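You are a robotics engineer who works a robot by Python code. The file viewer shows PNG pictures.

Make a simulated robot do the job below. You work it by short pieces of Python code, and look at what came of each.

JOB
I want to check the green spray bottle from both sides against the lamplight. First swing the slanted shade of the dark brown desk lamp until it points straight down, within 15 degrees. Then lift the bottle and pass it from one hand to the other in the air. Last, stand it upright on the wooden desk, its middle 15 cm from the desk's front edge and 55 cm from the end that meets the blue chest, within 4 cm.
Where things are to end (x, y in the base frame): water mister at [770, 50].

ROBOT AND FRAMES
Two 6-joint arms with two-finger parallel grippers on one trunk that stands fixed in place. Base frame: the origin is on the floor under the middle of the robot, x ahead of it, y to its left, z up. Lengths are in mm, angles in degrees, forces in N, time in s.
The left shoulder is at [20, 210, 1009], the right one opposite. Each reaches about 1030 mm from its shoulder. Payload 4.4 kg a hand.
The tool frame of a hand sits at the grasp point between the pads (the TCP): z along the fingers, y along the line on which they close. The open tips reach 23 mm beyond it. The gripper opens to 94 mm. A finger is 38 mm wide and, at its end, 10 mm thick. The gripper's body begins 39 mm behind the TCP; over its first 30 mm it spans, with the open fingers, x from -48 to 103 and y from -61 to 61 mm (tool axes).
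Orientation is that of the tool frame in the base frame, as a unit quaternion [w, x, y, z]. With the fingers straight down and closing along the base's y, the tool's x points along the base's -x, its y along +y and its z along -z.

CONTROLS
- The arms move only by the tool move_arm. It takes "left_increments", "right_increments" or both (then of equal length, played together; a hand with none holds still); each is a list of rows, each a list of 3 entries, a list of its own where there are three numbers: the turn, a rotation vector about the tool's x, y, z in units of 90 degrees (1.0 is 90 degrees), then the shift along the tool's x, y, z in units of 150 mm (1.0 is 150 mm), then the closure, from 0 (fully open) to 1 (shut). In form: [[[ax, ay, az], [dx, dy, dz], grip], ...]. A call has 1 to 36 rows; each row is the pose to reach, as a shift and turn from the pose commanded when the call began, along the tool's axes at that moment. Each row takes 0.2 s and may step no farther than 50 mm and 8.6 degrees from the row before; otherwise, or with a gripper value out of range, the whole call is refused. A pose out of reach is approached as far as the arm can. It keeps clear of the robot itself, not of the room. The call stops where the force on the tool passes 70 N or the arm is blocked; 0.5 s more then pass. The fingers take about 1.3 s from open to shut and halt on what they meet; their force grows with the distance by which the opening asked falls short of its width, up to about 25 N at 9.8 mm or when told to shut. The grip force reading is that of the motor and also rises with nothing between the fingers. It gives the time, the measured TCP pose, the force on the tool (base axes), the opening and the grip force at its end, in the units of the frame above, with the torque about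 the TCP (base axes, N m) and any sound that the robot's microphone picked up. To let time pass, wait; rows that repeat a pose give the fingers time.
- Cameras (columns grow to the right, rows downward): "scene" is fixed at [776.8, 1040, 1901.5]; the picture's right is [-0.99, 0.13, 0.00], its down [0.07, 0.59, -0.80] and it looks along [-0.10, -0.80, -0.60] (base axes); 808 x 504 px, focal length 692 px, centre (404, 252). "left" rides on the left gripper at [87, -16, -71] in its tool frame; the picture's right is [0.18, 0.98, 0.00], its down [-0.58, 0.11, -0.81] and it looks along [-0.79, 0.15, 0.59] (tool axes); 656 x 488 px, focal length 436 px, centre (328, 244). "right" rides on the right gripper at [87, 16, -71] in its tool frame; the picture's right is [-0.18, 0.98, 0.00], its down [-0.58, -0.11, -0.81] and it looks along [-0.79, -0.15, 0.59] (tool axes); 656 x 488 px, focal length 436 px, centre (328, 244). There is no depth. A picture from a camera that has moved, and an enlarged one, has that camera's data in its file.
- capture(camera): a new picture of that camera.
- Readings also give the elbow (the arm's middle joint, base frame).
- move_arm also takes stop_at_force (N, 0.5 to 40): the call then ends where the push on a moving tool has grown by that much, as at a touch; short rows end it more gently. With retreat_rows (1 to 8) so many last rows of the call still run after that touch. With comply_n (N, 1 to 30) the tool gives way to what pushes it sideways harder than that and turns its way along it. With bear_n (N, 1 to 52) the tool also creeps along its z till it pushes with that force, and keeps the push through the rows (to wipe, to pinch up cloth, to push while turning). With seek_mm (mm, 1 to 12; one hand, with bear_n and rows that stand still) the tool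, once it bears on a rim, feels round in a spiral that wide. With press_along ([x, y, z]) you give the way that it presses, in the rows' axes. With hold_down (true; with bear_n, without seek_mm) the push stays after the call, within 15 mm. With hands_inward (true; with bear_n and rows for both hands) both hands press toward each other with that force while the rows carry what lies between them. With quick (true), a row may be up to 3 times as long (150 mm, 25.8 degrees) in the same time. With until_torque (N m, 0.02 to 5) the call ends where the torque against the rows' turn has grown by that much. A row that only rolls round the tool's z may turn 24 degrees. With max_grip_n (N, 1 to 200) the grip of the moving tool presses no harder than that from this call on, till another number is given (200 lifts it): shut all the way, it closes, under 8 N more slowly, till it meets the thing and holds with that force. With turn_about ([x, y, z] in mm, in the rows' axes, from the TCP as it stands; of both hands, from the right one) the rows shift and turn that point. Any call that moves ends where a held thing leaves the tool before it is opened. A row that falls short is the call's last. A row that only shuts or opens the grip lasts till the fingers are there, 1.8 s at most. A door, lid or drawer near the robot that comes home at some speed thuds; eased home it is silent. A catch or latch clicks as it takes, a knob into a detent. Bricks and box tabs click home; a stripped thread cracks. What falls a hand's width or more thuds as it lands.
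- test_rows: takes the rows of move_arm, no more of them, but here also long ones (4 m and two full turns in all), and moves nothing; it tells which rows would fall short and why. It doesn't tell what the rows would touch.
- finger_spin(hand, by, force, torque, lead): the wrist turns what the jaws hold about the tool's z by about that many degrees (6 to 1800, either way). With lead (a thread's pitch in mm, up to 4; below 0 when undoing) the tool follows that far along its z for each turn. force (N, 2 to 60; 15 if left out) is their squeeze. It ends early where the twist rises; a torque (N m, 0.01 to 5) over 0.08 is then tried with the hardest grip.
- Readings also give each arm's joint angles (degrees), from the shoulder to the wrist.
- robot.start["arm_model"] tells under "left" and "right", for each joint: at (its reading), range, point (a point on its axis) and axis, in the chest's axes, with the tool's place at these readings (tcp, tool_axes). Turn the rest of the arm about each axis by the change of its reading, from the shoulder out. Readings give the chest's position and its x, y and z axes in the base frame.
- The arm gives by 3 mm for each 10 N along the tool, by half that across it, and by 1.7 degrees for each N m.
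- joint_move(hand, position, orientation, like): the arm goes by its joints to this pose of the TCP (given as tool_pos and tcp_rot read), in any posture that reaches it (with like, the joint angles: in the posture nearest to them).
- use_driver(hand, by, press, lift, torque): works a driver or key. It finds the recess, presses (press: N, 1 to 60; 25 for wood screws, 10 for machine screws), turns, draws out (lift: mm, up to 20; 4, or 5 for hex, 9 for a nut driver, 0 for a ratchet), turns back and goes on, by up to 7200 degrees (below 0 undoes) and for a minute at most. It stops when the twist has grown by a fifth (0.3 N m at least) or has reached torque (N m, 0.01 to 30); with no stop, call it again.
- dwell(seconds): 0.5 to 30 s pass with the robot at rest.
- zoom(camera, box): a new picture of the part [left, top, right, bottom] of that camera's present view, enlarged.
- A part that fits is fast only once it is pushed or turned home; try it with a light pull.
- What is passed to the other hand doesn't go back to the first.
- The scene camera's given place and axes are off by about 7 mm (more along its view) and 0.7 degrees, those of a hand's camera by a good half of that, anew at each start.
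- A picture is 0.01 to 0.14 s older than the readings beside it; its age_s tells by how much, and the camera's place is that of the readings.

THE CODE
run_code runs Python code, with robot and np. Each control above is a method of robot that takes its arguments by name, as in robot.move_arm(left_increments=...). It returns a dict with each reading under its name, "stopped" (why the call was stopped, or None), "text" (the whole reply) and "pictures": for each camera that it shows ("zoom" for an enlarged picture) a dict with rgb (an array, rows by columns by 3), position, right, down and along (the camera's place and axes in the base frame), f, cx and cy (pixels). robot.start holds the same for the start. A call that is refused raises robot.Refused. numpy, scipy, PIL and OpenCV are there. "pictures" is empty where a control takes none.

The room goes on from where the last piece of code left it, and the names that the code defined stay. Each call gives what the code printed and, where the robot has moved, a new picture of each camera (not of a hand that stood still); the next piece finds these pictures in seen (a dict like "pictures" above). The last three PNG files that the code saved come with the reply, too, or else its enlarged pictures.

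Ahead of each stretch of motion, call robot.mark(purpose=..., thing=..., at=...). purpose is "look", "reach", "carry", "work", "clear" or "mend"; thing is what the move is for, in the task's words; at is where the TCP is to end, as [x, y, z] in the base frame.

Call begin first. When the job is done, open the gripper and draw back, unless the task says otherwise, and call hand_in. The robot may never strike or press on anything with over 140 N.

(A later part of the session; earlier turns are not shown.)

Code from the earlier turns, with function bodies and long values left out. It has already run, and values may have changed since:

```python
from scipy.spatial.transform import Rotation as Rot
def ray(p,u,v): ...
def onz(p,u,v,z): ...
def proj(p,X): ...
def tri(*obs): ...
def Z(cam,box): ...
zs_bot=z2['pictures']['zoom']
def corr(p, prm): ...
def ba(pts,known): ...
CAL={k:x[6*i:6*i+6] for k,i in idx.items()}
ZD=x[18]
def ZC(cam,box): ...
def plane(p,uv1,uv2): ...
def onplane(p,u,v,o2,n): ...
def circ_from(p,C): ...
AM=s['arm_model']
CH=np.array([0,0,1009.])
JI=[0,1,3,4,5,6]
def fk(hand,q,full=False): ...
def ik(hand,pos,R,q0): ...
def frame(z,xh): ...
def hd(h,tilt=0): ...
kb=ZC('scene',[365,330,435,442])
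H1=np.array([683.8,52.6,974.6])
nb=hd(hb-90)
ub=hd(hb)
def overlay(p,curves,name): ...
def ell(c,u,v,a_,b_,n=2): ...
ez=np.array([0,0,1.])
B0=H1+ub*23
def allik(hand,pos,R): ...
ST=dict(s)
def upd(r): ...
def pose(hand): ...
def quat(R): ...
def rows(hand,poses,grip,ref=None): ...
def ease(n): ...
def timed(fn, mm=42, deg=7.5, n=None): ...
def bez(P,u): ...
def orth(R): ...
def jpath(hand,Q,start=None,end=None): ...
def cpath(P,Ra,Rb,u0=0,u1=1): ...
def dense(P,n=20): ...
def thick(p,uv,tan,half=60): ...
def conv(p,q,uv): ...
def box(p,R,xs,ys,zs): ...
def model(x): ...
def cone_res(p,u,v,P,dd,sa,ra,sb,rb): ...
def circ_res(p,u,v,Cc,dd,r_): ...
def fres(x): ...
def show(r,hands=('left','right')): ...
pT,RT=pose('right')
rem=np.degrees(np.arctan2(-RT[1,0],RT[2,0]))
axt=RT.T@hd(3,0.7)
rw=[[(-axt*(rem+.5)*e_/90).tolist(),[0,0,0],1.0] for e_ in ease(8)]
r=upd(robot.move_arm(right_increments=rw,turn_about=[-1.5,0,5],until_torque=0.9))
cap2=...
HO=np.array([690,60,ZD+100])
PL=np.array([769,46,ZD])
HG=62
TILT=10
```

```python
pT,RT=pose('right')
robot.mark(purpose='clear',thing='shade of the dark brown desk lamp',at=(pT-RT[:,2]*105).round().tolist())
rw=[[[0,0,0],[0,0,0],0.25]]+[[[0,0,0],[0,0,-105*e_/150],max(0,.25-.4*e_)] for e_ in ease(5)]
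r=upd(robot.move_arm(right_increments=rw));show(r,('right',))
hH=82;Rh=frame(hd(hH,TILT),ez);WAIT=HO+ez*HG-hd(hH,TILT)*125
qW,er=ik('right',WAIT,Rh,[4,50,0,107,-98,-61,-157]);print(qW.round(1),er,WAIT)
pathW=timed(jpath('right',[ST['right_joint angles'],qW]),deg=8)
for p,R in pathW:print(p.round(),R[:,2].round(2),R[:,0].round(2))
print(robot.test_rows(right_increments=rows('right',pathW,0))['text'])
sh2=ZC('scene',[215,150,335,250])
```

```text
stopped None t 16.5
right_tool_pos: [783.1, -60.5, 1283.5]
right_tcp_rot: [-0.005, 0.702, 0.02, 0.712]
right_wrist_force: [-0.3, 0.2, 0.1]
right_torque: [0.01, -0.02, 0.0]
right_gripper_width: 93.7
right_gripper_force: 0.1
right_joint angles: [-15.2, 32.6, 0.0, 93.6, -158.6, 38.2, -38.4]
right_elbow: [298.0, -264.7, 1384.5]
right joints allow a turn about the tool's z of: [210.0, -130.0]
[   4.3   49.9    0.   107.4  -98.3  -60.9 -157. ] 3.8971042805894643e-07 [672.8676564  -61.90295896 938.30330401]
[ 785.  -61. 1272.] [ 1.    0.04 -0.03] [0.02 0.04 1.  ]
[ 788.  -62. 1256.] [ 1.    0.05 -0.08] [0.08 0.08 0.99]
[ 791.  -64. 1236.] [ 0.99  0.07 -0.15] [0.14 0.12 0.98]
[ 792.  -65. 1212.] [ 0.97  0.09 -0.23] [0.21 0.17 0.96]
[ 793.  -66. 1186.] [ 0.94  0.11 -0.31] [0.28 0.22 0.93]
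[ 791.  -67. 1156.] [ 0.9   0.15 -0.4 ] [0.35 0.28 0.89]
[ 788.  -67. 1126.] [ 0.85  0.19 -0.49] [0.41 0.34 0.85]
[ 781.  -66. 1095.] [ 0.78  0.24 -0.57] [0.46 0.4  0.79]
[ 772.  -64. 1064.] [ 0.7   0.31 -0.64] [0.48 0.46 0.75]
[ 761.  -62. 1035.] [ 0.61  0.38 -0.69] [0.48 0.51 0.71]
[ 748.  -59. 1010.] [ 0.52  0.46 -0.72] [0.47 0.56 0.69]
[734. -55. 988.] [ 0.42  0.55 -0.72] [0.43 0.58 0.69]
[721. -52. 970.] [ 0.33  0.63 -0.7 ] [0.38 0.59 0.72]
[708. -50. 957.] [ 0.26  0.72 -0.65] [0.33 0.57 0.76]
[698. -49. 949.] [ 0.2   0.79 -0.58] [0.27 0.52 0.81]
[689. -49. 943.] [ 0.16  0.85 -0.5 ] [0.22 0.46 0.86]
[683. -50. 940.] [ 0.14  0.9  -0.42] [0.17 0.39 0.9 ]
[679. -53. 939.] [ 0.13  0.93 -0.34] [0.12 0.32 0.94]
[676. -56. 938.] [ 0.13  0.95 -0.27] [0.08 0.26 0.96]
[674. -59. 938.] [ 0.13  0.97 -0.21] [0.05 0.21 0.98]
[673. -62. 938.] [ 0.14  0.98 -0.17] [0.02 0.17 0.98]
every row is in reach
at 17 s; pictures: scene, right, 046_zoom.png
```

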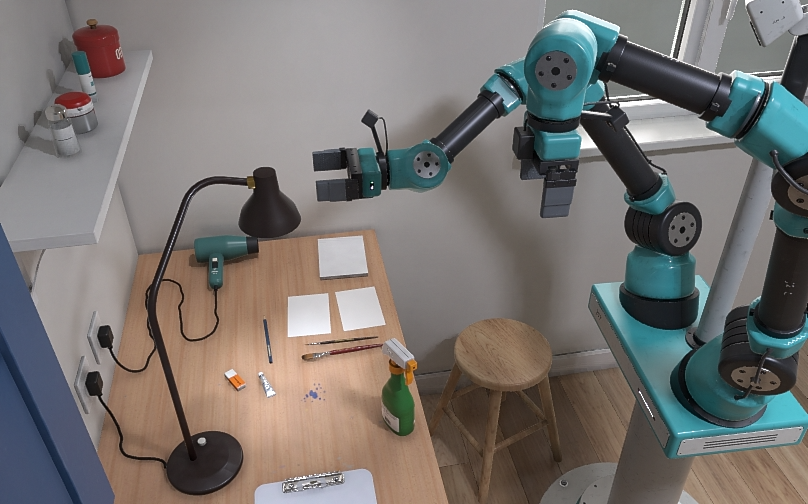

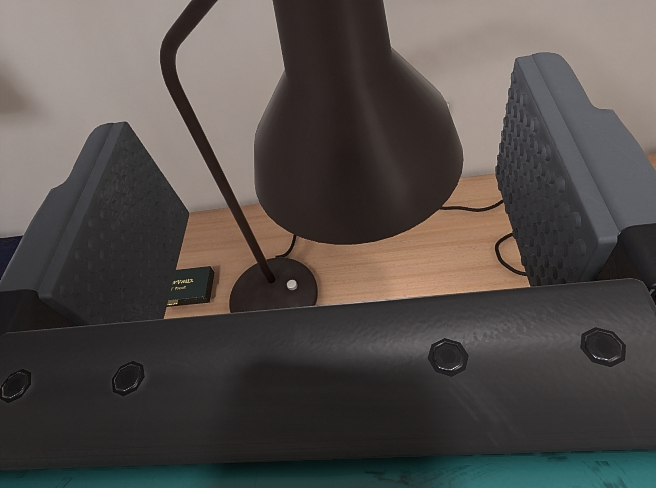

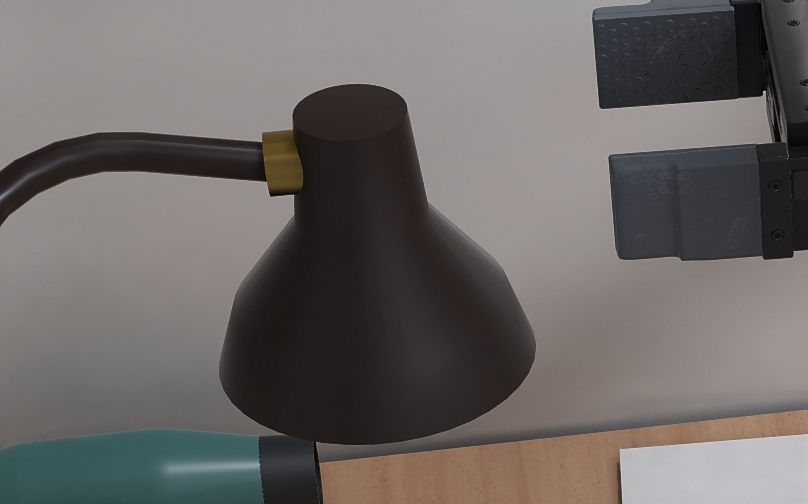

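```python
q0=np.array(ST['right_joint angles']);qm=(q0+qW)/2+[2,-7,0,12,0,0,0]
pathW=timed(jpath('right',[q0,qm,qW]),deg=8);n=len(pathW)
Rp=frame(-ez,ub);PRE=B0+ez*(225+50)
pL,RL=pose('left')
pathL=timed(cpath([pL,[620,150,1250],PRE+ez*90,PRE],RL,Rp,0,.85),n=n)
for (p,R),(p2,_) in list(zip(pathW,pathL))[::2]:print(p.round(),p2.round())
rwR=rows('right',pathW,0);rwL=rows('left',pathL,np.linspace(0,.3,n))
print(n,robot.test_rows(right_increments=rwR,left_increments=rwL)['text'])
```

```text
[ 784.  -62. 1272.] [ 484.  225. 1405.]
[ 784.  -68. 1238.] [ 502.  215. 1384.]
[ 780.  -74. 1190.] [ 525.  200. 1355.]
[ 768.  -79. 1133.] [ 553.  182. 1319.]
[ 748.  -80. 1074.] [ 581.  162. 1277.]
[ 721.  -77. 1020.] [ 609.  139. 1232.]
[695. -69. 980.] [ 633.  118. 1185.]
[676. -61. 956.] [ 652.   98. 1139.]
[668. -57. 945.] [ 664.   85. 1099.]
[668. -57. 941.] [ 671.   77. 1068.]
[671. -60. 939.] [ 673.   73. 1039.]
22 every row is in reach
at 17 s; pictures: scene
```

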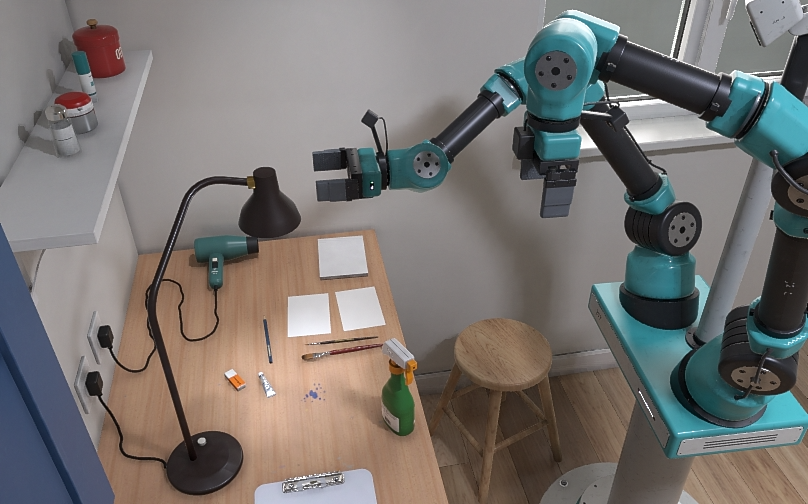

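```python
robot.mark(purpose='reach',thing='green spray bottle',at=PRE.round().tolist())
r=upd(robot.move_arm(right_increments=rwR,left_increments=rwL));show(r)
bz=ZC('scene',[335,290,475,445])
```

```text
stopped None t 21.5
left_tool_pos: [672.9, 74.0, 1029.7]
left_tcp_rot: [-0.001, 0.528, 0.849, -0.001]
left_wrist_force: [-0.1, -0.1, -0.1]
left_torque: [0.01, 0.0, -0.02]
left_gripper_width: 66.9
left_gripper_force: 0.0
left_joint angles: [-22.2, 42.6, 0.0, 85.7, -21.0, 61.4, -29.7]
left_elbow: [338.6, 196.1, 1352.8]
right_tool_pos: [670.7, -62.2, 939.2]
right_tcp_rot: [-0.425, 0.579, 0.502, 0.482]
right_wrist_force: [-0.5, 0.5, 0.4]
right_torque: [-0.02, 0.0, 0.0]
right_gripper_width: 93.7
right_gripper_force: 0.0
right_joint angles: [4.4, 49.8, 0.0, 107.5, -98.7, -61.0, -156.5]
right_elbow: [402.3, -330.2, 1252.4]
left joints allow a turn about the tool's z of: [140.0, -200.0]
right joints allow a turn about the tool's z of: [330.0, -10.0]
at 22 s; pictures: scene, right, left, 051_zoom.png
```

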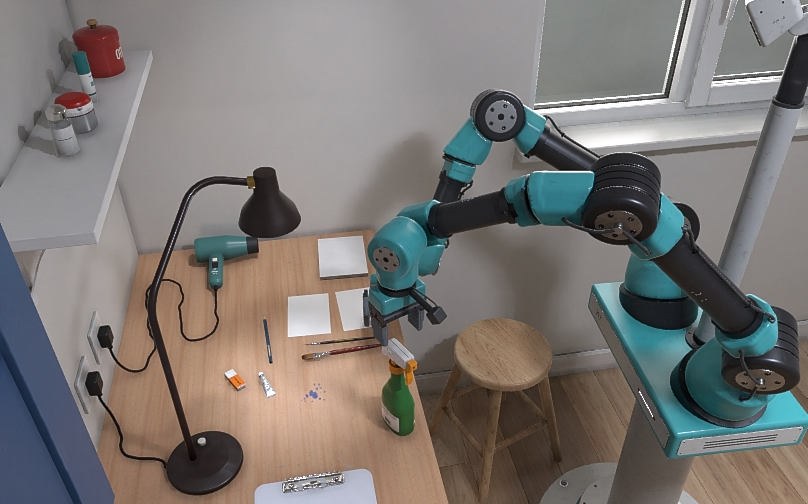

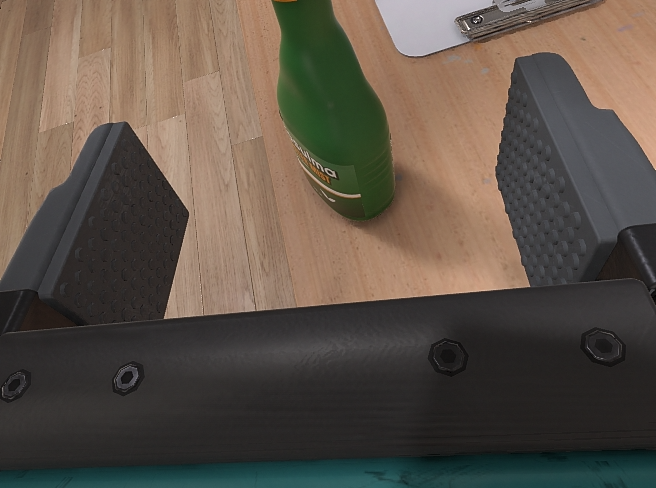

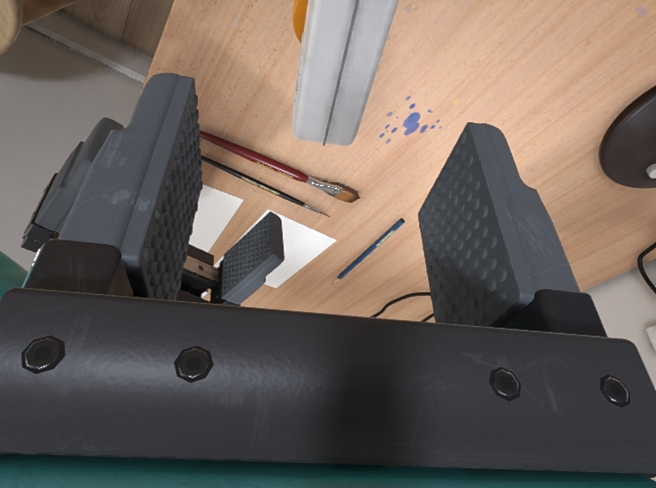

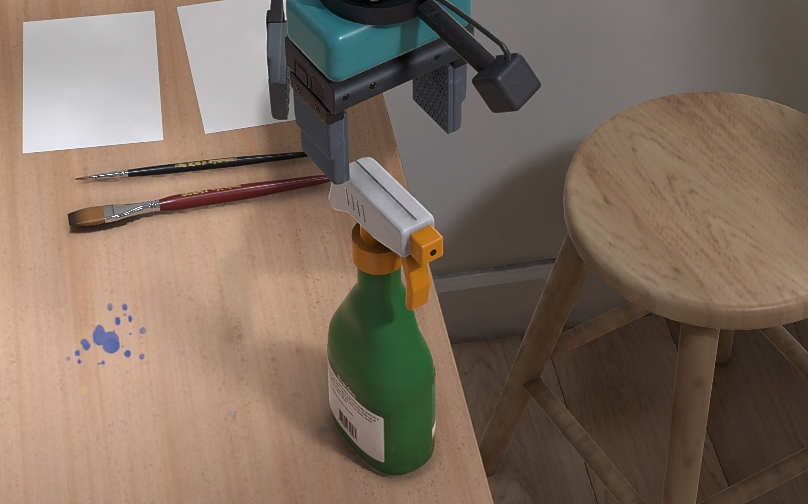

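```python
L4=corr(seen['left'],CAL['l']);R4=corr(seen['right'],CAL['r']);pT,RT=pose('left')
zb=corr(zs_bot,CAL['s'])
print('head1',tri((L4,325,143),(zb,344,59)),H1)
oo,nn=plane(L4,(325,143),(357,0))
A=onplane(zb,344,59,oo,nn);B=onplane(zb,419,131,oo,nn);print(A,B,np.degrees(np.arctan2(*(B-A)[[1,0]])))
for uv,z in(((325,143),975),((357,0),978),((294,135),972),((352,143),972),((308,0),955),((396,0),975)):print(uv,(RT.T@(onz(L4,*uv,z)-pT)).round(1))
print('fingers',np.array([RT.T@(onplane(L4,*uv,pT+RT[:,0]*19,RT[:,0])-pT) for uv in[(193,78),(138,272),(470,123),(528,306)]]).round(1))
cur=[ell(B0+ez*z,ub,nb,a_,b_,n) for z,a_,b_,n in[(4,41,28,2.4),(50,42,29,2.4),(85,42,29,2.4),(157,15.3,15.3,2),(172,15.3,15.3,2)]]
overlay(R4,cur,'o2.png');overlay(kb,cur,'o1.png');overlay(L4,cur[-2:],'o3.png')
```

```text
head1 (array([683.9,  60.4, 980.2]), [1.2, 1.2]) [683.8  52.6 974.6]
[684.32374568  59.11025398 980.41123053] [655.56161859 115.3401615  983.70184766] 117.0901715901948
(325, 143) [-20.    4.6  54.7]
(357, 0) [32.2  3.8 51.7]
(294, 135) [-20.9  -6.8  57.7]
(352, 143) [-20.7  15.   57.6]
(308, 0) [19.3 -8.  74.7]
(396, 0) [32.9 14.7 54.7]
fingers [[ 19.  -34.8  25.3]
 [ 19.  -34.  -30. ]
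 [ 19.   36.6  24.8]
 [ 19.   37.1 -29.6]]
at 22 s; pictures: o2.png, o1.png, o3.png
```

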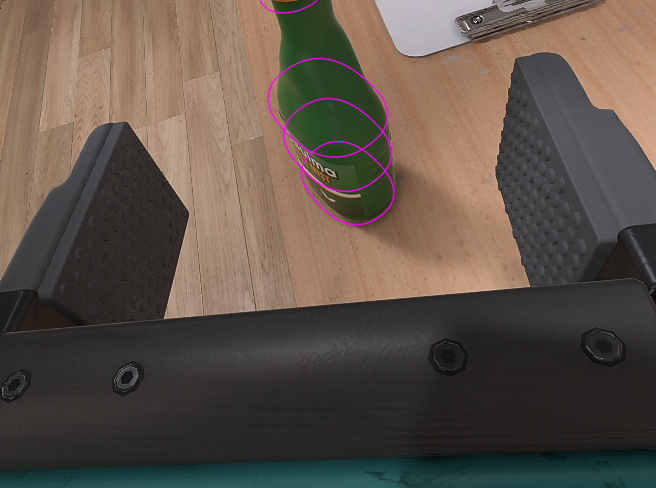

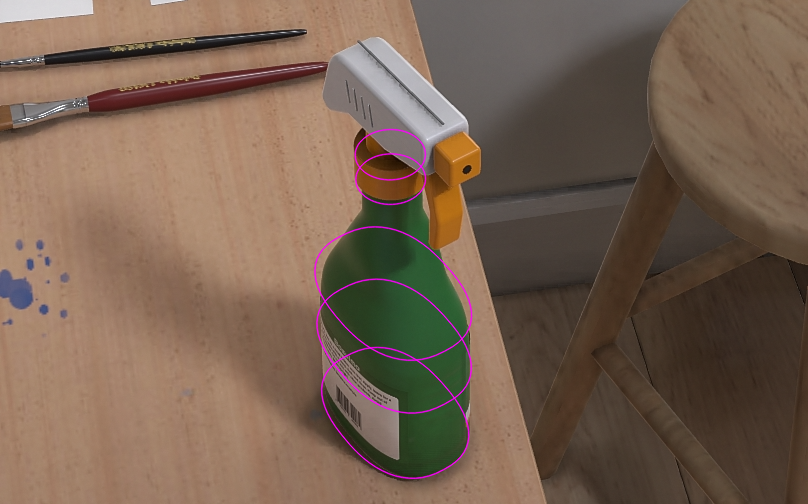

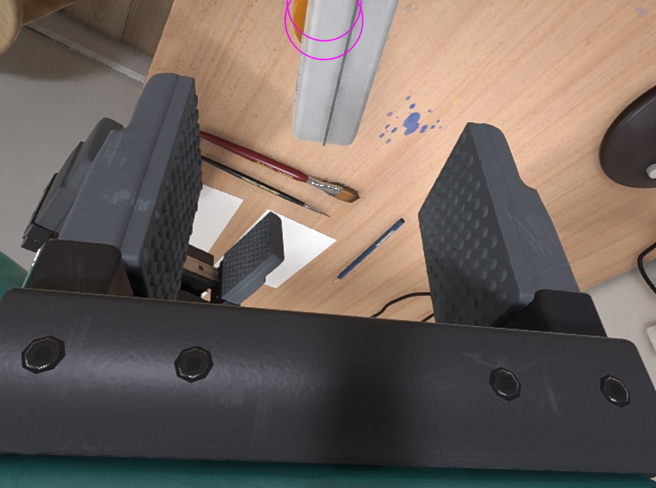

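```python
GL=pT+RT[:,1]*2.2+RT[:,0]*2.5;GL[2]=966;print(GL)
hb=117;ub=hd(hb);nb=hd(hb-90);Rp=frame(-ez,ub)
pth=timed(cpath([pT,GL+ez*35,GL],RT,Rp),mm=20)
rw=rows('left',pth,np.linspace(.33,.45,len(pth)));rw.append([rw[-1][0],rw[-1][1],1.0])
robot.mark(purpose='reach',thing='green spray bottle',at=GL.round().tolist())
r=upd(robot.move_arm(left_increments=rw));show(r,('left',))
bz=ZC('scene',[335,290,475,445])
```

```text
[673.76770826  77.21513025 966.        ]
stopped None t 24.0
left_tool_pos: [674.5, 76.4, 964.8]
left_tcp_rot: [0.001, 0.52, 0.854, 0.001]
left_wrist_force: [1.0, 0.4, -0.1]
left_torque: [0.12, -0.04, 0.03]
left_gripper_width: 24.0
left_gripper_force: 24.2
left_joint angles: [-20.2, 45.9, 0.0, 89.8, -23.7, 53.8, -26.8]
left_elbow: [363.0, 190.2, 1328.5]
left joints allow a turn about the tool's z of: [140.0, -200.0]
at 24 s; pictures: scene, left, 054_zoom.png
```

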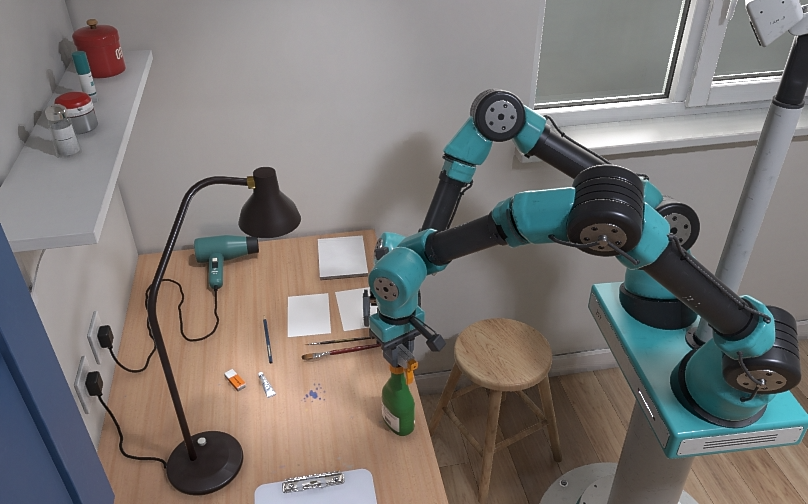

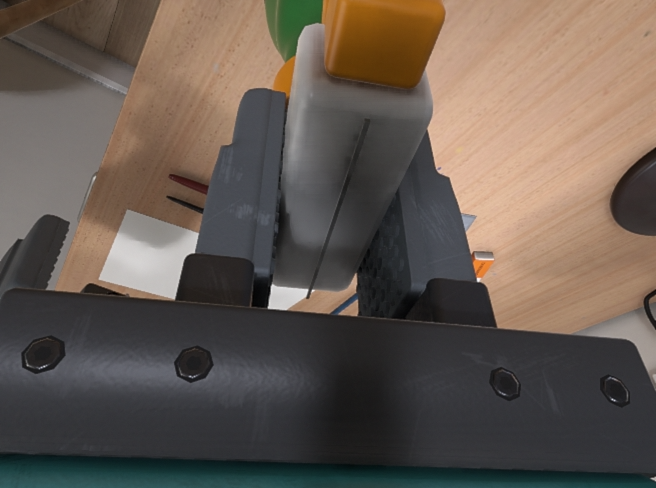

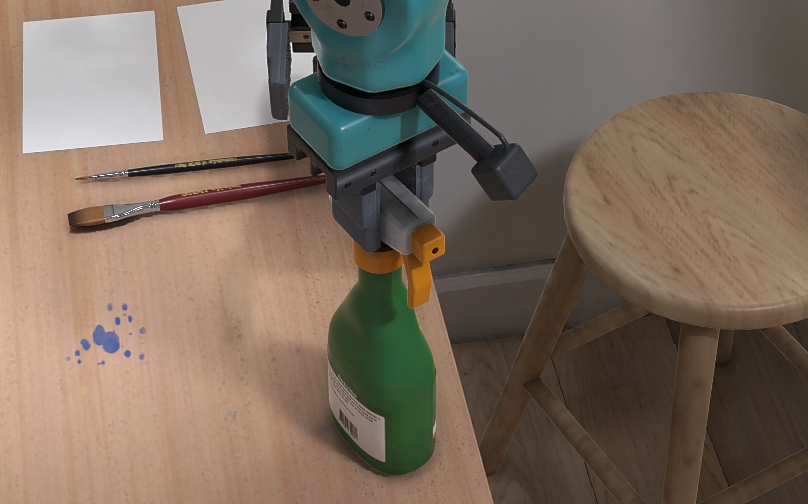

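```python
pT,RT=pose('left');PICK=pT.copy();HL=np.array([690,60,pT[2]+100]);RHL=frame(-ez,hd(hH))
pth=timed(cpath([pT,pT+ez*70,HL],RT,RHL,0.12,1),mm=22,deg=6)
robot.mark(purpose='carry',thing='green spray bottle',at=HL.round().tolist())
r=upd(robot.move_arm(left_increments=rows('left',pth,1.0)));show(r,('left',))
bz=ZC('scene',[325,270,465,425])
R5=corr(robot.capture(camera='right')['pictures']['right'],CAL['r'])
pT,RT=pose('left');Bc=pT-ez*(PICK[2]-ZD);u5=hd(hH);n5=hd(hH-90)
cur=[ell(Bc+ez*z,u5,n5,a_,b_,n) for z,a_,b_,n in[(4,40,27,2.4),(35,41,28,2.4),(68,41,28,2.4),(159,15.3,15.3,2),(175,15.3,15.3,2)]]
overlay(R5,cur,'o2.png');overlay(bz,cur,'o1.png')
```

```text
stopped None t 26.3
left_tool_pos: [690.4, 60.8, 1065.8]
left_tcp_rot: [0.001, 0.757, 0.654, 0.001]
left_wrist_force: [0.0, 0.2, -5.5]
left_torque: [-0.03, 0.03, 0.03]
left_gripper_width: 24.0
left_gripper_force: 25.4
left_joint angles: [-23.6, 43.8, 0.0, 78.3, -20.0, 67.4, -65.4]
left_elbow: [346.1, 184.5, 1347.0]
left joints allow a turn about the tool's z of: [100.0, -230.0]
at 26 s; pictures: scene, left, o2.png, o1.png
```

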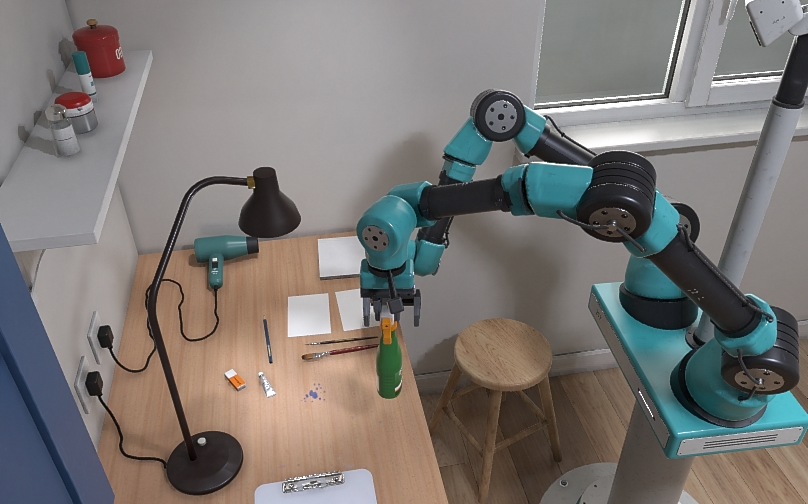

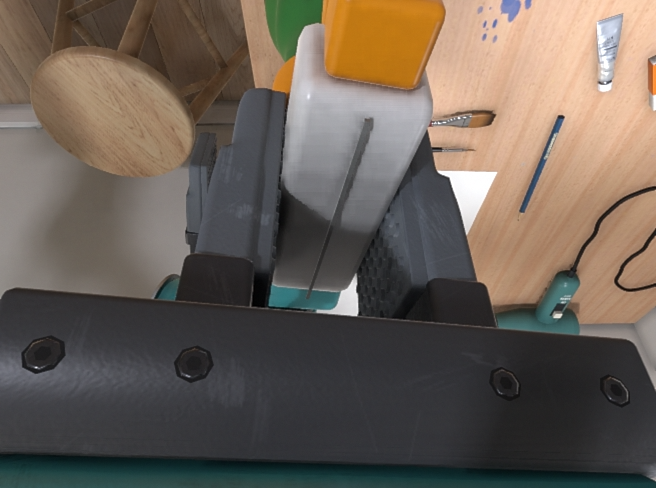

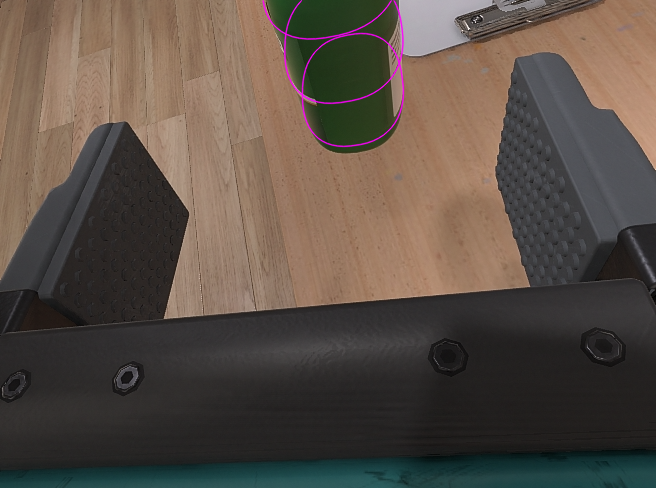

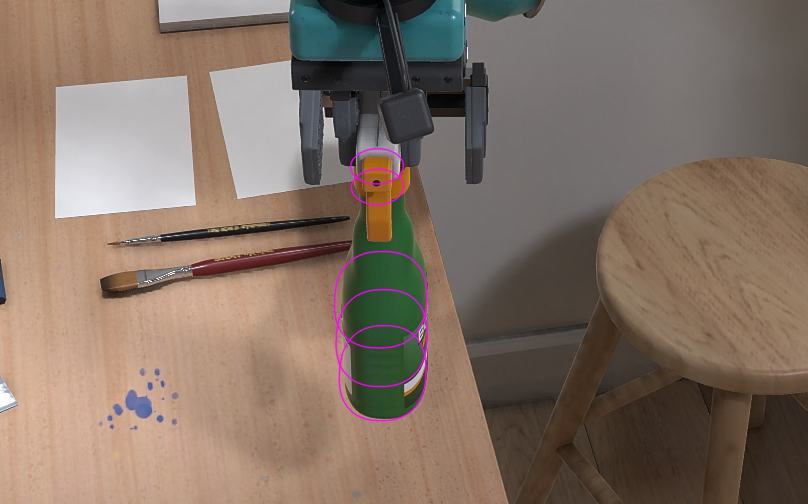

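```python
Bc=Bc-u5*3-n5*0.5;HG=54;TILT=15;Rh=frame(hd(hH,TILT),ez);GR=Bc+ez*HG-u5*13
pR,RR=pose('right')
pth=timed(cpath([pR,GR-Rh[:,2]*70,GR],RR,Rh,0,.6),mm=24)
rw=rows('right',pth,np.linspace(0,.12,len(pth)))
tr=robot.test_rows(right_increments=rw)['text'];print(GR,tr,ik('right',GR,Rh,ST['right_joint angles']),ik('right',PL+ez*HG-u5*13,Rh,ST['right_joint angles']))
if 'every row' in tr:
    robot.mark(purpose='reach',thing='green spray bottle',at=GR.round().tolist())
    r=upd(robot.move_arm(right_increments=rw));show(r)
    bz=ZC('scene',[325,270,465,425])
```

```text
[687.67809635  45.02529745 909.5972818 ] every row is in reach (array([  -5.43205095,   56.07151299,    0.        ,  103.12872528,
        -90.4413036 ,  -52.50386343, -157.69956235]), 1.7161221285549885e-05) (array([  -0.33933646,   71.53544758,    0.        ,   81.44141923,
        -99.51110664,  -55.10528051, -150.24503243]), 5.051257148111906e-05)
stopped None t 28.2
left_tool_pos: [690.5, 60.9, 1066.0]
left_tcp_rot: [0.001, 0.756, 0.654, 0.001]
left_wrist_force: [0.9, -0.2, -5.7]
left_torque: [0.0, 0.01, 0.0]
left_gripper_width: 24.0
left_gripper_force: 24.9
left_joint angles: [-23.6, 43.8, 0.0, 78.2, -20.0, 67.4, -65.3]
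left_elbow: [346.1, 184.5, 1347.0]
right_tool_pos: [688.9, 46.0, 911.5]
right_tcp_rot: [-0.402, 0.597, 0.519, 0.461]
right_wrist_force: [0.0, -0.1, 0.7]
right_torque: [0.0, -0.04, 0.03]
right_gripper_width: 81.9
right_gripper_force: 0.0
right_joint angles: [-5.5, 56.2, 0.0, 102.9, -90.4, -52.9, -157.6]
right_elbow: [426.2, -249.9, 1233.9]
right joints allow a turn about the tool's z of: [330.0, -10.0]
at 28 s; pictures: scene, right, 062_zoom.png
```

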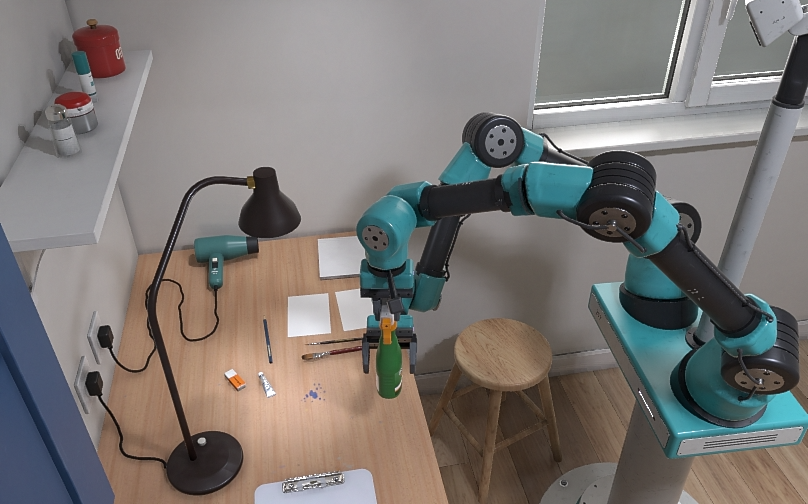

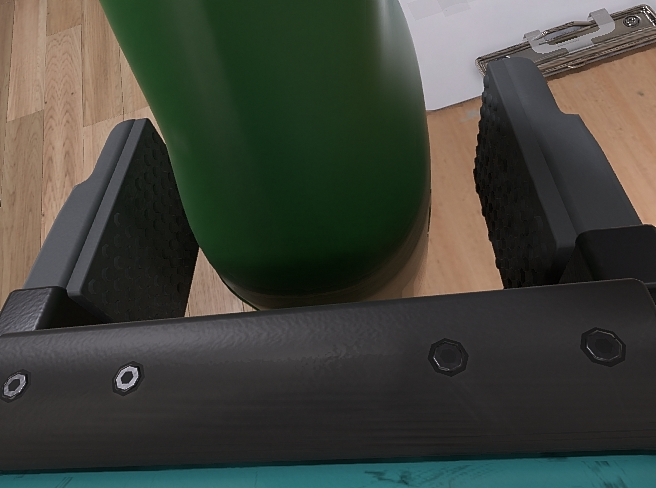

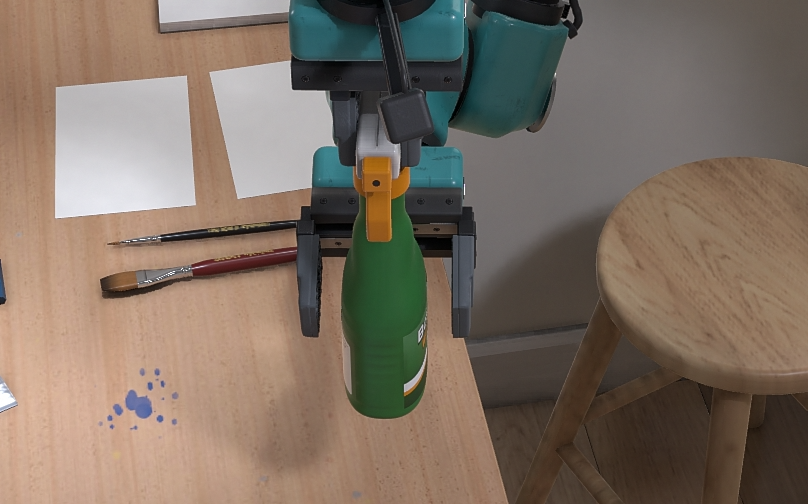

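```python
def links(hand,q):
    m=AM[hand];R=np.eye(3);t=np.zeros(3);P=[];A=[]
    for k in range(7):
        p=np.array(m['point'][k]);ax_=np.array(m['axis'][k]);P.append(R@p+t+CH);A.append(R@ax_)
        if np.linalg.norm(ax_)<.5:continue
        Rk=Rot.from_rotvec(ax_/np.linalg.norm(ax_)*np.radians(q[k]-m['at'][k])).as_matrix()
        t=t+R@(p-Rk@p);R=R@Rk
    W=P[5];a6=A[5];off=(P[4]-W)@a6;a6=a6*np.sign(off);fa=A[4]*np.sign((W-P[4])@A[4])
    return W,a6,fa,abs(off)
W,a6,fa,off=links('right',ST['right_joint angles']);print(W,a6,fa,off)
wz=ZC('scene',[350,200,500,340]);b6=np.cross(a6,fa)
overlay(wz,[ell(W+a6*d_,fa,b6,r_,r_) for d_,r_ in((40,40),(70,40),(100,22))]+[[W,W+a6*120],[W+a6*off,W+a6*off-fa*200]],'o1.png')
W1,a61,fa1,_=links('right',[-31.7,43.2,0.0,72.3,-126.7,36.8,-23.4])
for hh in(60,65,70,82,95):
  for tl in(15,20,25,30):
    q,er=ik('right',PL+ez*56-hd(hh)*12,frame(hd(hh,tl),ez),ST['right_joint angles']);W_,a_,f_,_=links('right',q)
    low=min((W_+a_*d_)[2]-r_*np.sqrt(1-a_[2]**2) for d_,r_ in((85,40),(100,25)))
    print(hh,tl,q[JI].round(),round(er,1),(W_+a_*90).round(),a_.round(2),'clear',round(low-ZD))
```

```text
[ 664.85490288 -123.3428611   955.20592311] [-0.92918703  0.03170215 -0.36822234] [ 0.3552096   0.35249236 -0.86581279] 70.72188
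60 15 [  -6.   67.   95.  -61.  -47. -172.] 3.8 [601. -72. 846.] [-0.88  0.46 -0.13] clear 52
60 20 [  -7.   66.   95.  -61.  -42. -172.] 0.0 [600. -68. 859.] [-0.88  0.45 -0.14] clear 65
60 25 [  -8.   65.   95.  -63.  -36. -169.] 0.0 [603. -65. 870.] [-0.89  0.42 -0.17] clear 77
60 30 [  -8.   64.   95.  -65.  -31. -166.] 0.0 [605. -63. 881.] [-0.9   0.38 -0.2 ] clear 88
65 15 [  -5.   68.   93.  -69.  -48. -168.] 0.0 [610. -87. 839.] [-0.91  0.37 -0.2 ] clear 46
65 20 [  -5.   67.   93.  -71.  -43. -166.] 0.0 [611. -85. 851.] [-0.91  0.34 -0.23] clear 58
65 25 [  -6.   66.   93.  -74.  -37. -163.] 0.0 [613. -84. 862.] [-0.92  0.29 -0.26] clear 70
65 30 [  -7.   65.   93.  -77.  -32. -159.] 0.0 [616. -83. 872.] [-0.92  0.24 -0.3 ] clear 81
70 15 [  -3.   68.   90.  -79.  -49. -163.] 0.0 [ 623. -103.  831.] [-0.92  0.26 -0.28] clear 39
70 20 [  -4.   67.   91.  -81.  -44. -160.] 0.0 [ 625. -102.  843.] [-0.92  0.21 -0.32] clear 52
70 25 [  -4.   66.   91.  -84.  -39. -157.] 0.0 [ 627. -102.  854.] [-0.92  0.16 -0.35] clear 63
70 30 [  -5.   66.   91.  -89.  -34. -153.] 0.0 [ 630. -101.  863.] [-0.91  0.09 -0.4 ] clear 74
82 15 [  -0.   71.   81.  -99.  -55. -150.] 0.0 [ 665. -136.  813.] [-0.88 -0.01 -0.48] clear 26
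82 20 [  -1.   70.   82. -103.  -51. -147.] 0.0 [ 667. -137.  825.] [-0.86 -0.07 -0.51] clear 39
82 25 [  -1.   69.   82. -107.  -47. -143.] 0.0 [ 670. -137.  837.] [-0.83 -0.14 -0.54] clear 51
82 30 [  -2.   69.   82. -112.  -43. -139.] 0.0 [ 675. -138.  848.] [-0.79 -0.22 -0.57] clear 63
95 15 [   1.   76.   68. -117.  -66. -139.] 0.0 [ 719. -158.  799.] [-0.73 -0.24 -0.64] clear 17
95 20 [   1.   75.   69. -121.  -62. -136.] 0.0 [ 722. -159.  812.] [-0.7  -0.3  -0.65] clear 31
95 25 [   0.   74.   69. -125.  -59. -133.] 0.0 [ 725. -159.  826.] [-0.65 -0.37 -0.66] clear 45
95 30 [  -0.   73.   69. -130.  -56. -130.] 0.0 [ 729. -158.  839.] [-0.6  -0.44 -0.67] clear 58
at 28 s; pictures: o1.png
```

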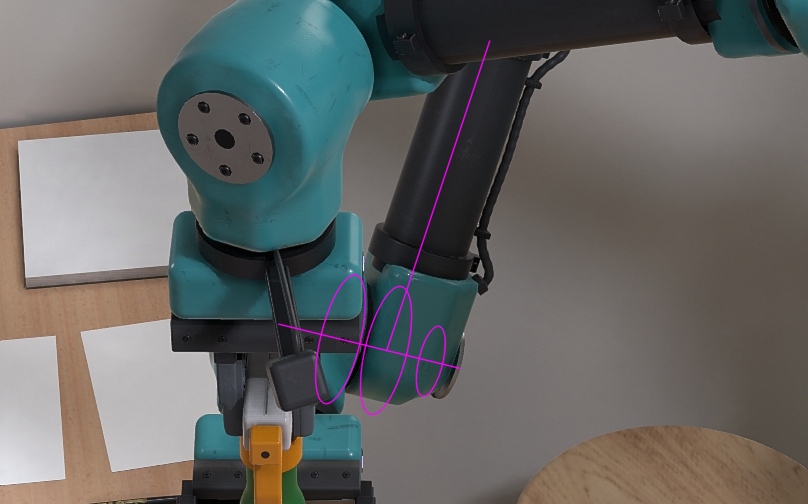

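```python
robot.mark(purpose='reach',thing='green spray bottle',at=pose('right')[0].round().tolist())
r=upd(robot.move_arm(right_increments=[[[0,0,0],[0,0,0],1.0]],max_grip_n=200));show(r)
```

```text
stopped None t 29.4
left_tool_pos: [690.5, 60.9, 1066.0]
left_tcp_rot: [0.001, 0.756, 0.654, 0.001]
left_wrist_force: [0.1, -0.4, -4.6]
left_mean force: [-0.16, -0.03, -5.25]
left_torque: [0.01, 0.02, -0.04]
left_gripper_width: 24.0
left_gripper_force: 24.5
left_joint angles: [-23.6, 43.8, 0.0, 78.2, -20.0, 67.5, -65.4]
left_elbow: [346.1, 184.5, 1347.0]
right_tool_pos: [689.2, 45.9, 911.5]
right_tcp_rot: [-0.402, 0.597, 0.519, 0.461]
right_wrist_force: [1.2, 0.1, -0.2]
right_mean force: [-0.18, -0.21, -0.15]
right_torque: [0.02, -0.01, -0.01]
right_gripper_width: 51.0
right_gripper_force: 24.7
right_joint angles: [-5.5, 56.2, 0.0, 102.9, -90.4, -52.9, -157.6]
right_elbow: [426.2, -249.9, 1233.9]
right joints allow a turn about the tool's z of: [330.0, -10.0]
at 29 s; pictures: scene, right
```

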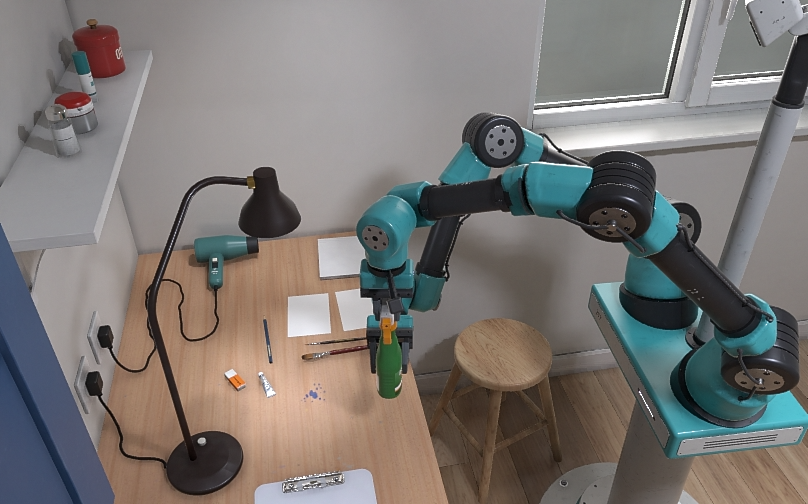

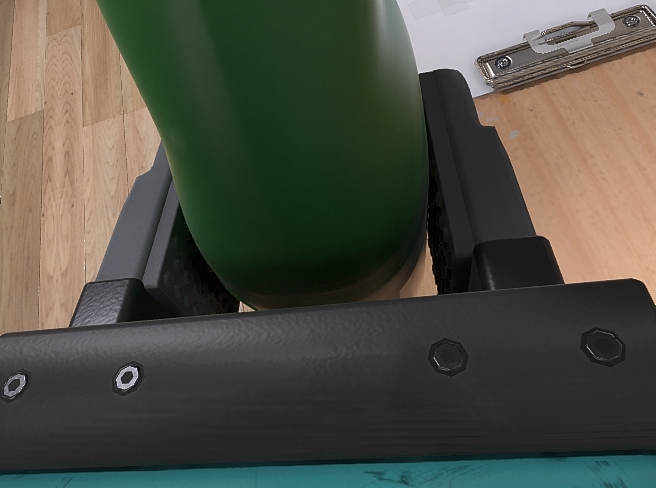

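```python
pT,RT=pose('left');AW=np.array([560,250,1200.])
robot.mark(purpose='clear',thing='green spray bottle',at=AW.tolist())
pth=timed(cpath([pT,pT+ez*110,pT+[-30,40,135],AW],RT,frame(-ez,hd(136)),0.25,1),mm=38)
rw=[[[0,0,0],[0,0,0],0.35]]+rows('left',pth,np.clip(np.linspace(.25,-.6,len(pth)),0,1))
r=upd(robot.move_arm(left_increments=rw));show(r)
bz=ZC('scene',[325,270,465,425])
```

```text
stopped None t 33.3
left_tool_pos: [557.3, 249.8, 1199.7]
left_tcp_rot: [-0.001, 0.372, 0.928, 0.0]
left_wrist_force: [0.1, 0.2, 0.0]
left_torque: [-0.01, -0.03, -0.02]
left_gripper_width: 94.2
left_gripper_force: 0.1
left_joint angles: [-16.3, 16.6, 0.0, 95.2, -20.0, 75.0, -21.0]
left_elbow: [187.3, 312.3, 1437.7]
right_tool_pos: [688.1, 46.2, 907.6]
right_tcp_rot: [-0.402, 0.597, 0.519, 0.461]
right_wrist_force: [0.0, -0.7, 0.6]
right_torque: [-0.08, 0.02, -0.01]
right_gripper_width: 51.0
right_gripper_force: 25.5
right_joint angles: [-5.5, 56.2, 0.0, 102.9, -90.4, -52.8, -157.6]
right_elbow: [430.1, -254.0, 1235.0]
left joints allow a turn about the tool's z of: [150.0, -190.0]
at 33 s; pictures: scene, left, 068_zoom.png
```

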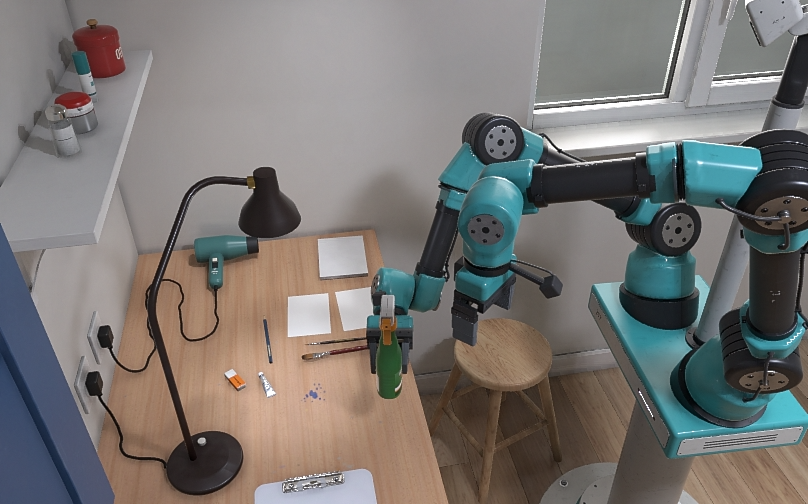

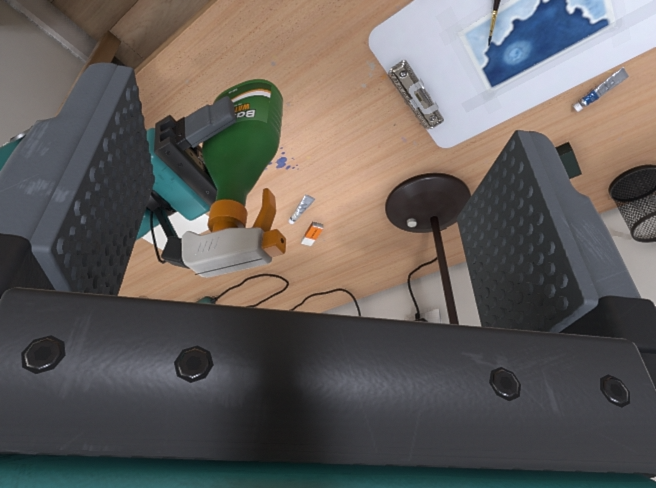

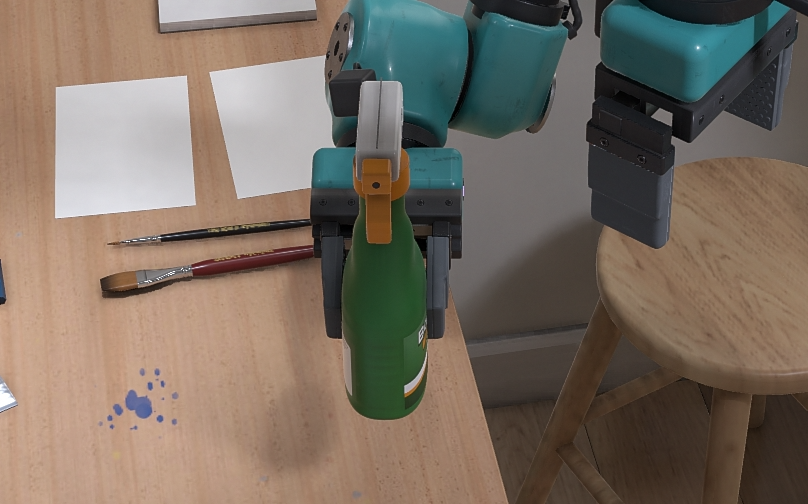

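```python
pT,RT=pose('right');hP=70
Rz=Rot.from_euler('z',hP-hH,degrees=True).as_matrix();RP=Rz@RT
TP=PL-hd(hP)*12;TP[2]=822
pth=timed(cpath([pT,[TP[0],TP[1],900],TP],RT,RP,0,.8),mm=22)
rw=rows('right',pth,1.0);tr=robot.test_rows(right_increments=rw)['text'];print(tr)
if 'every row' in tr:
    robot.mark(purpose='carry',thing='green spray bottle',at=[round(TP[0]),round(TP[1]),810])
    r=upd(robot.move_arm(right_increments=rw));show(r,('right',))
    pT,RT=pose('right');Bc=pT+hd(hP)*12-ez*55
    bz=ZC('scene',[290,290,430,445]);L6=ZC('left',[130,40,400,260])
    cur=[ell(Bc+ez*z,hd(hP),hd(hP-90),a_,b_,n) for z,a_,b_,n in[(4,40,26,2.4),(68,41,27,2.4),(159,15.3,15.3,2),(175,15.3,15.3,2)]]+[[Bc+ez*226-hd(hP)*20,Bc+ez*228+hd(hP)*43]]
    overlay(L6,cur,'o2.png');overlay(bz,cur,'o1.png')
```

```text
every row is in reach
stopped None t 36.0
right_tool_pos: [763.9, 32.9, 823.8]
right_tcp_rot: [-0.349, 0.65, 0.455, 0.499]
right_wrist_force: [-0.7, 0.8, -0.5]
right_torque: [-0.06, 0.03, -0.02]
right_gripper_width: 51.0
right_gripper_force: 24.7
right_joint angles: [-3.6, 67.0, 0.0, 91.2, -78.9, -49.2, -162.2]
right_elbow: [465.8, -233.1, 1152.5]
right joints allow a turn about the tool's z of: [330.0, -10.0]
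at 36 s; pictures: scene, right, o2.png, o1.png
```

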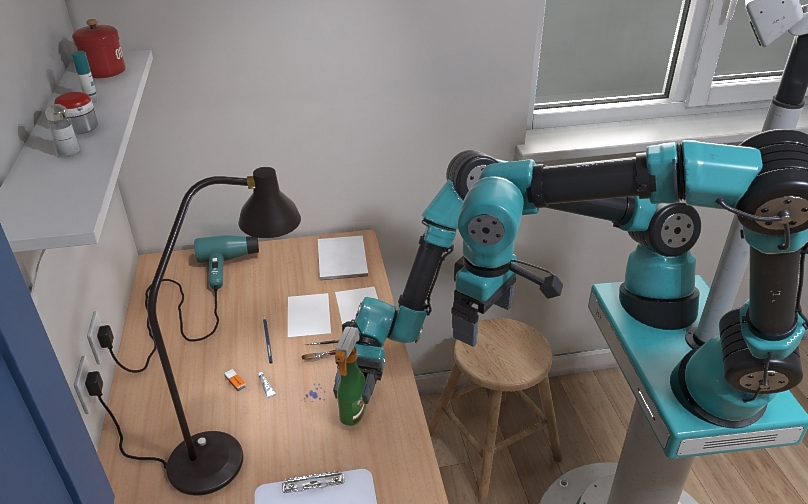

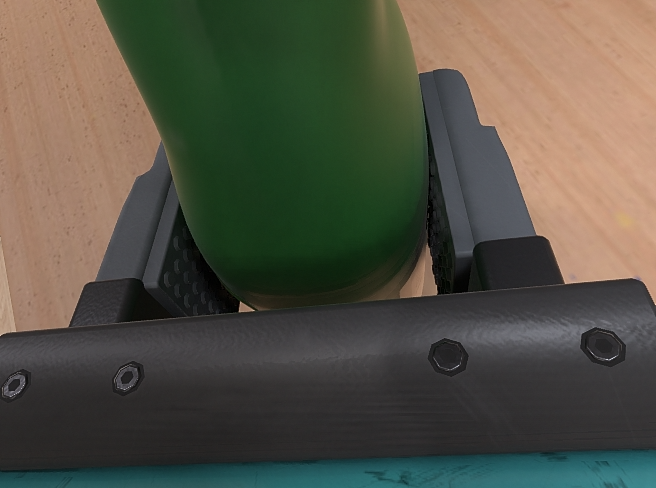

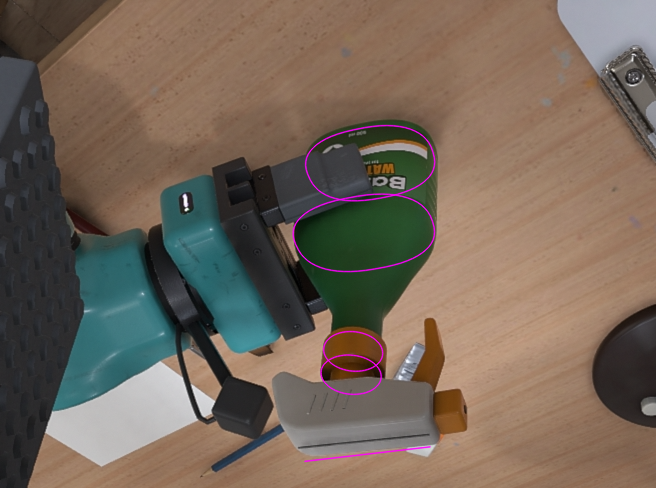

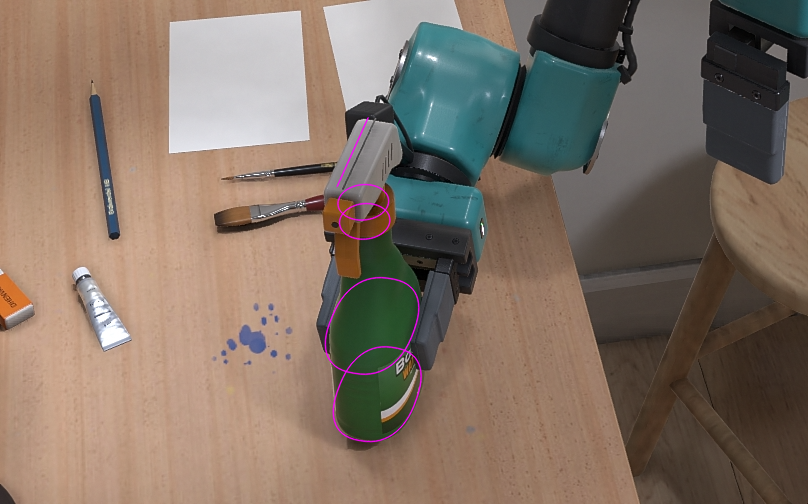

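```python
pT,RT=pose('right')
dz=[4,8,10.5,12,13.5,15,16.5,18,19.5]
rw=rows('right',[(pT+np.array([1,2,0])*min(1,d_/8)-ez*d_,RT) for d_ in dz],1.0)
robot.mark(purpose='carry',thing='green spray bottle',at=[765,35,810])
r=upd(robot.move_arm(right_increments=rw,stop_at_force=4.5));show(r,('right',))
bz=ZC('scene',[290,290,430,445]);L6=ZC('left',[130,40,400,260])
```

```text
stopped stopped in row 9 (right hand): the force on the tool changed by as much as was asked; the commanded pose now lies on the row's line, as far along as the tool got t 38.3
right_tool_pos: [766.3, 34.6, 810.8]
right_tcp_rot: [-0.352, 0.649, 0.454, 0.5]
right_wrist_force: [-0.2, -1.6, -0.2]
right_torque: [0.0, 0.02, 0.0]
right_gripper_width: 51.0
right_gripper_force: 24.9
right_joint angles: [-3.3, 68.6, 0.0, 90.1, -78.8, -49.6, -162.6]
right_elbow: [472.3, -231.2, 1144.7]
right joints allow a turn about the tool's z of: [330.0, -10.0]
stopped in row 9 (right hand): the force on the tool changed by as much as was asked; the commanded pose now lies on the row's line, as far along as the tool got
at 38 s; pictures: scene, right, 076_zoom.png, 077_zoom.png
```

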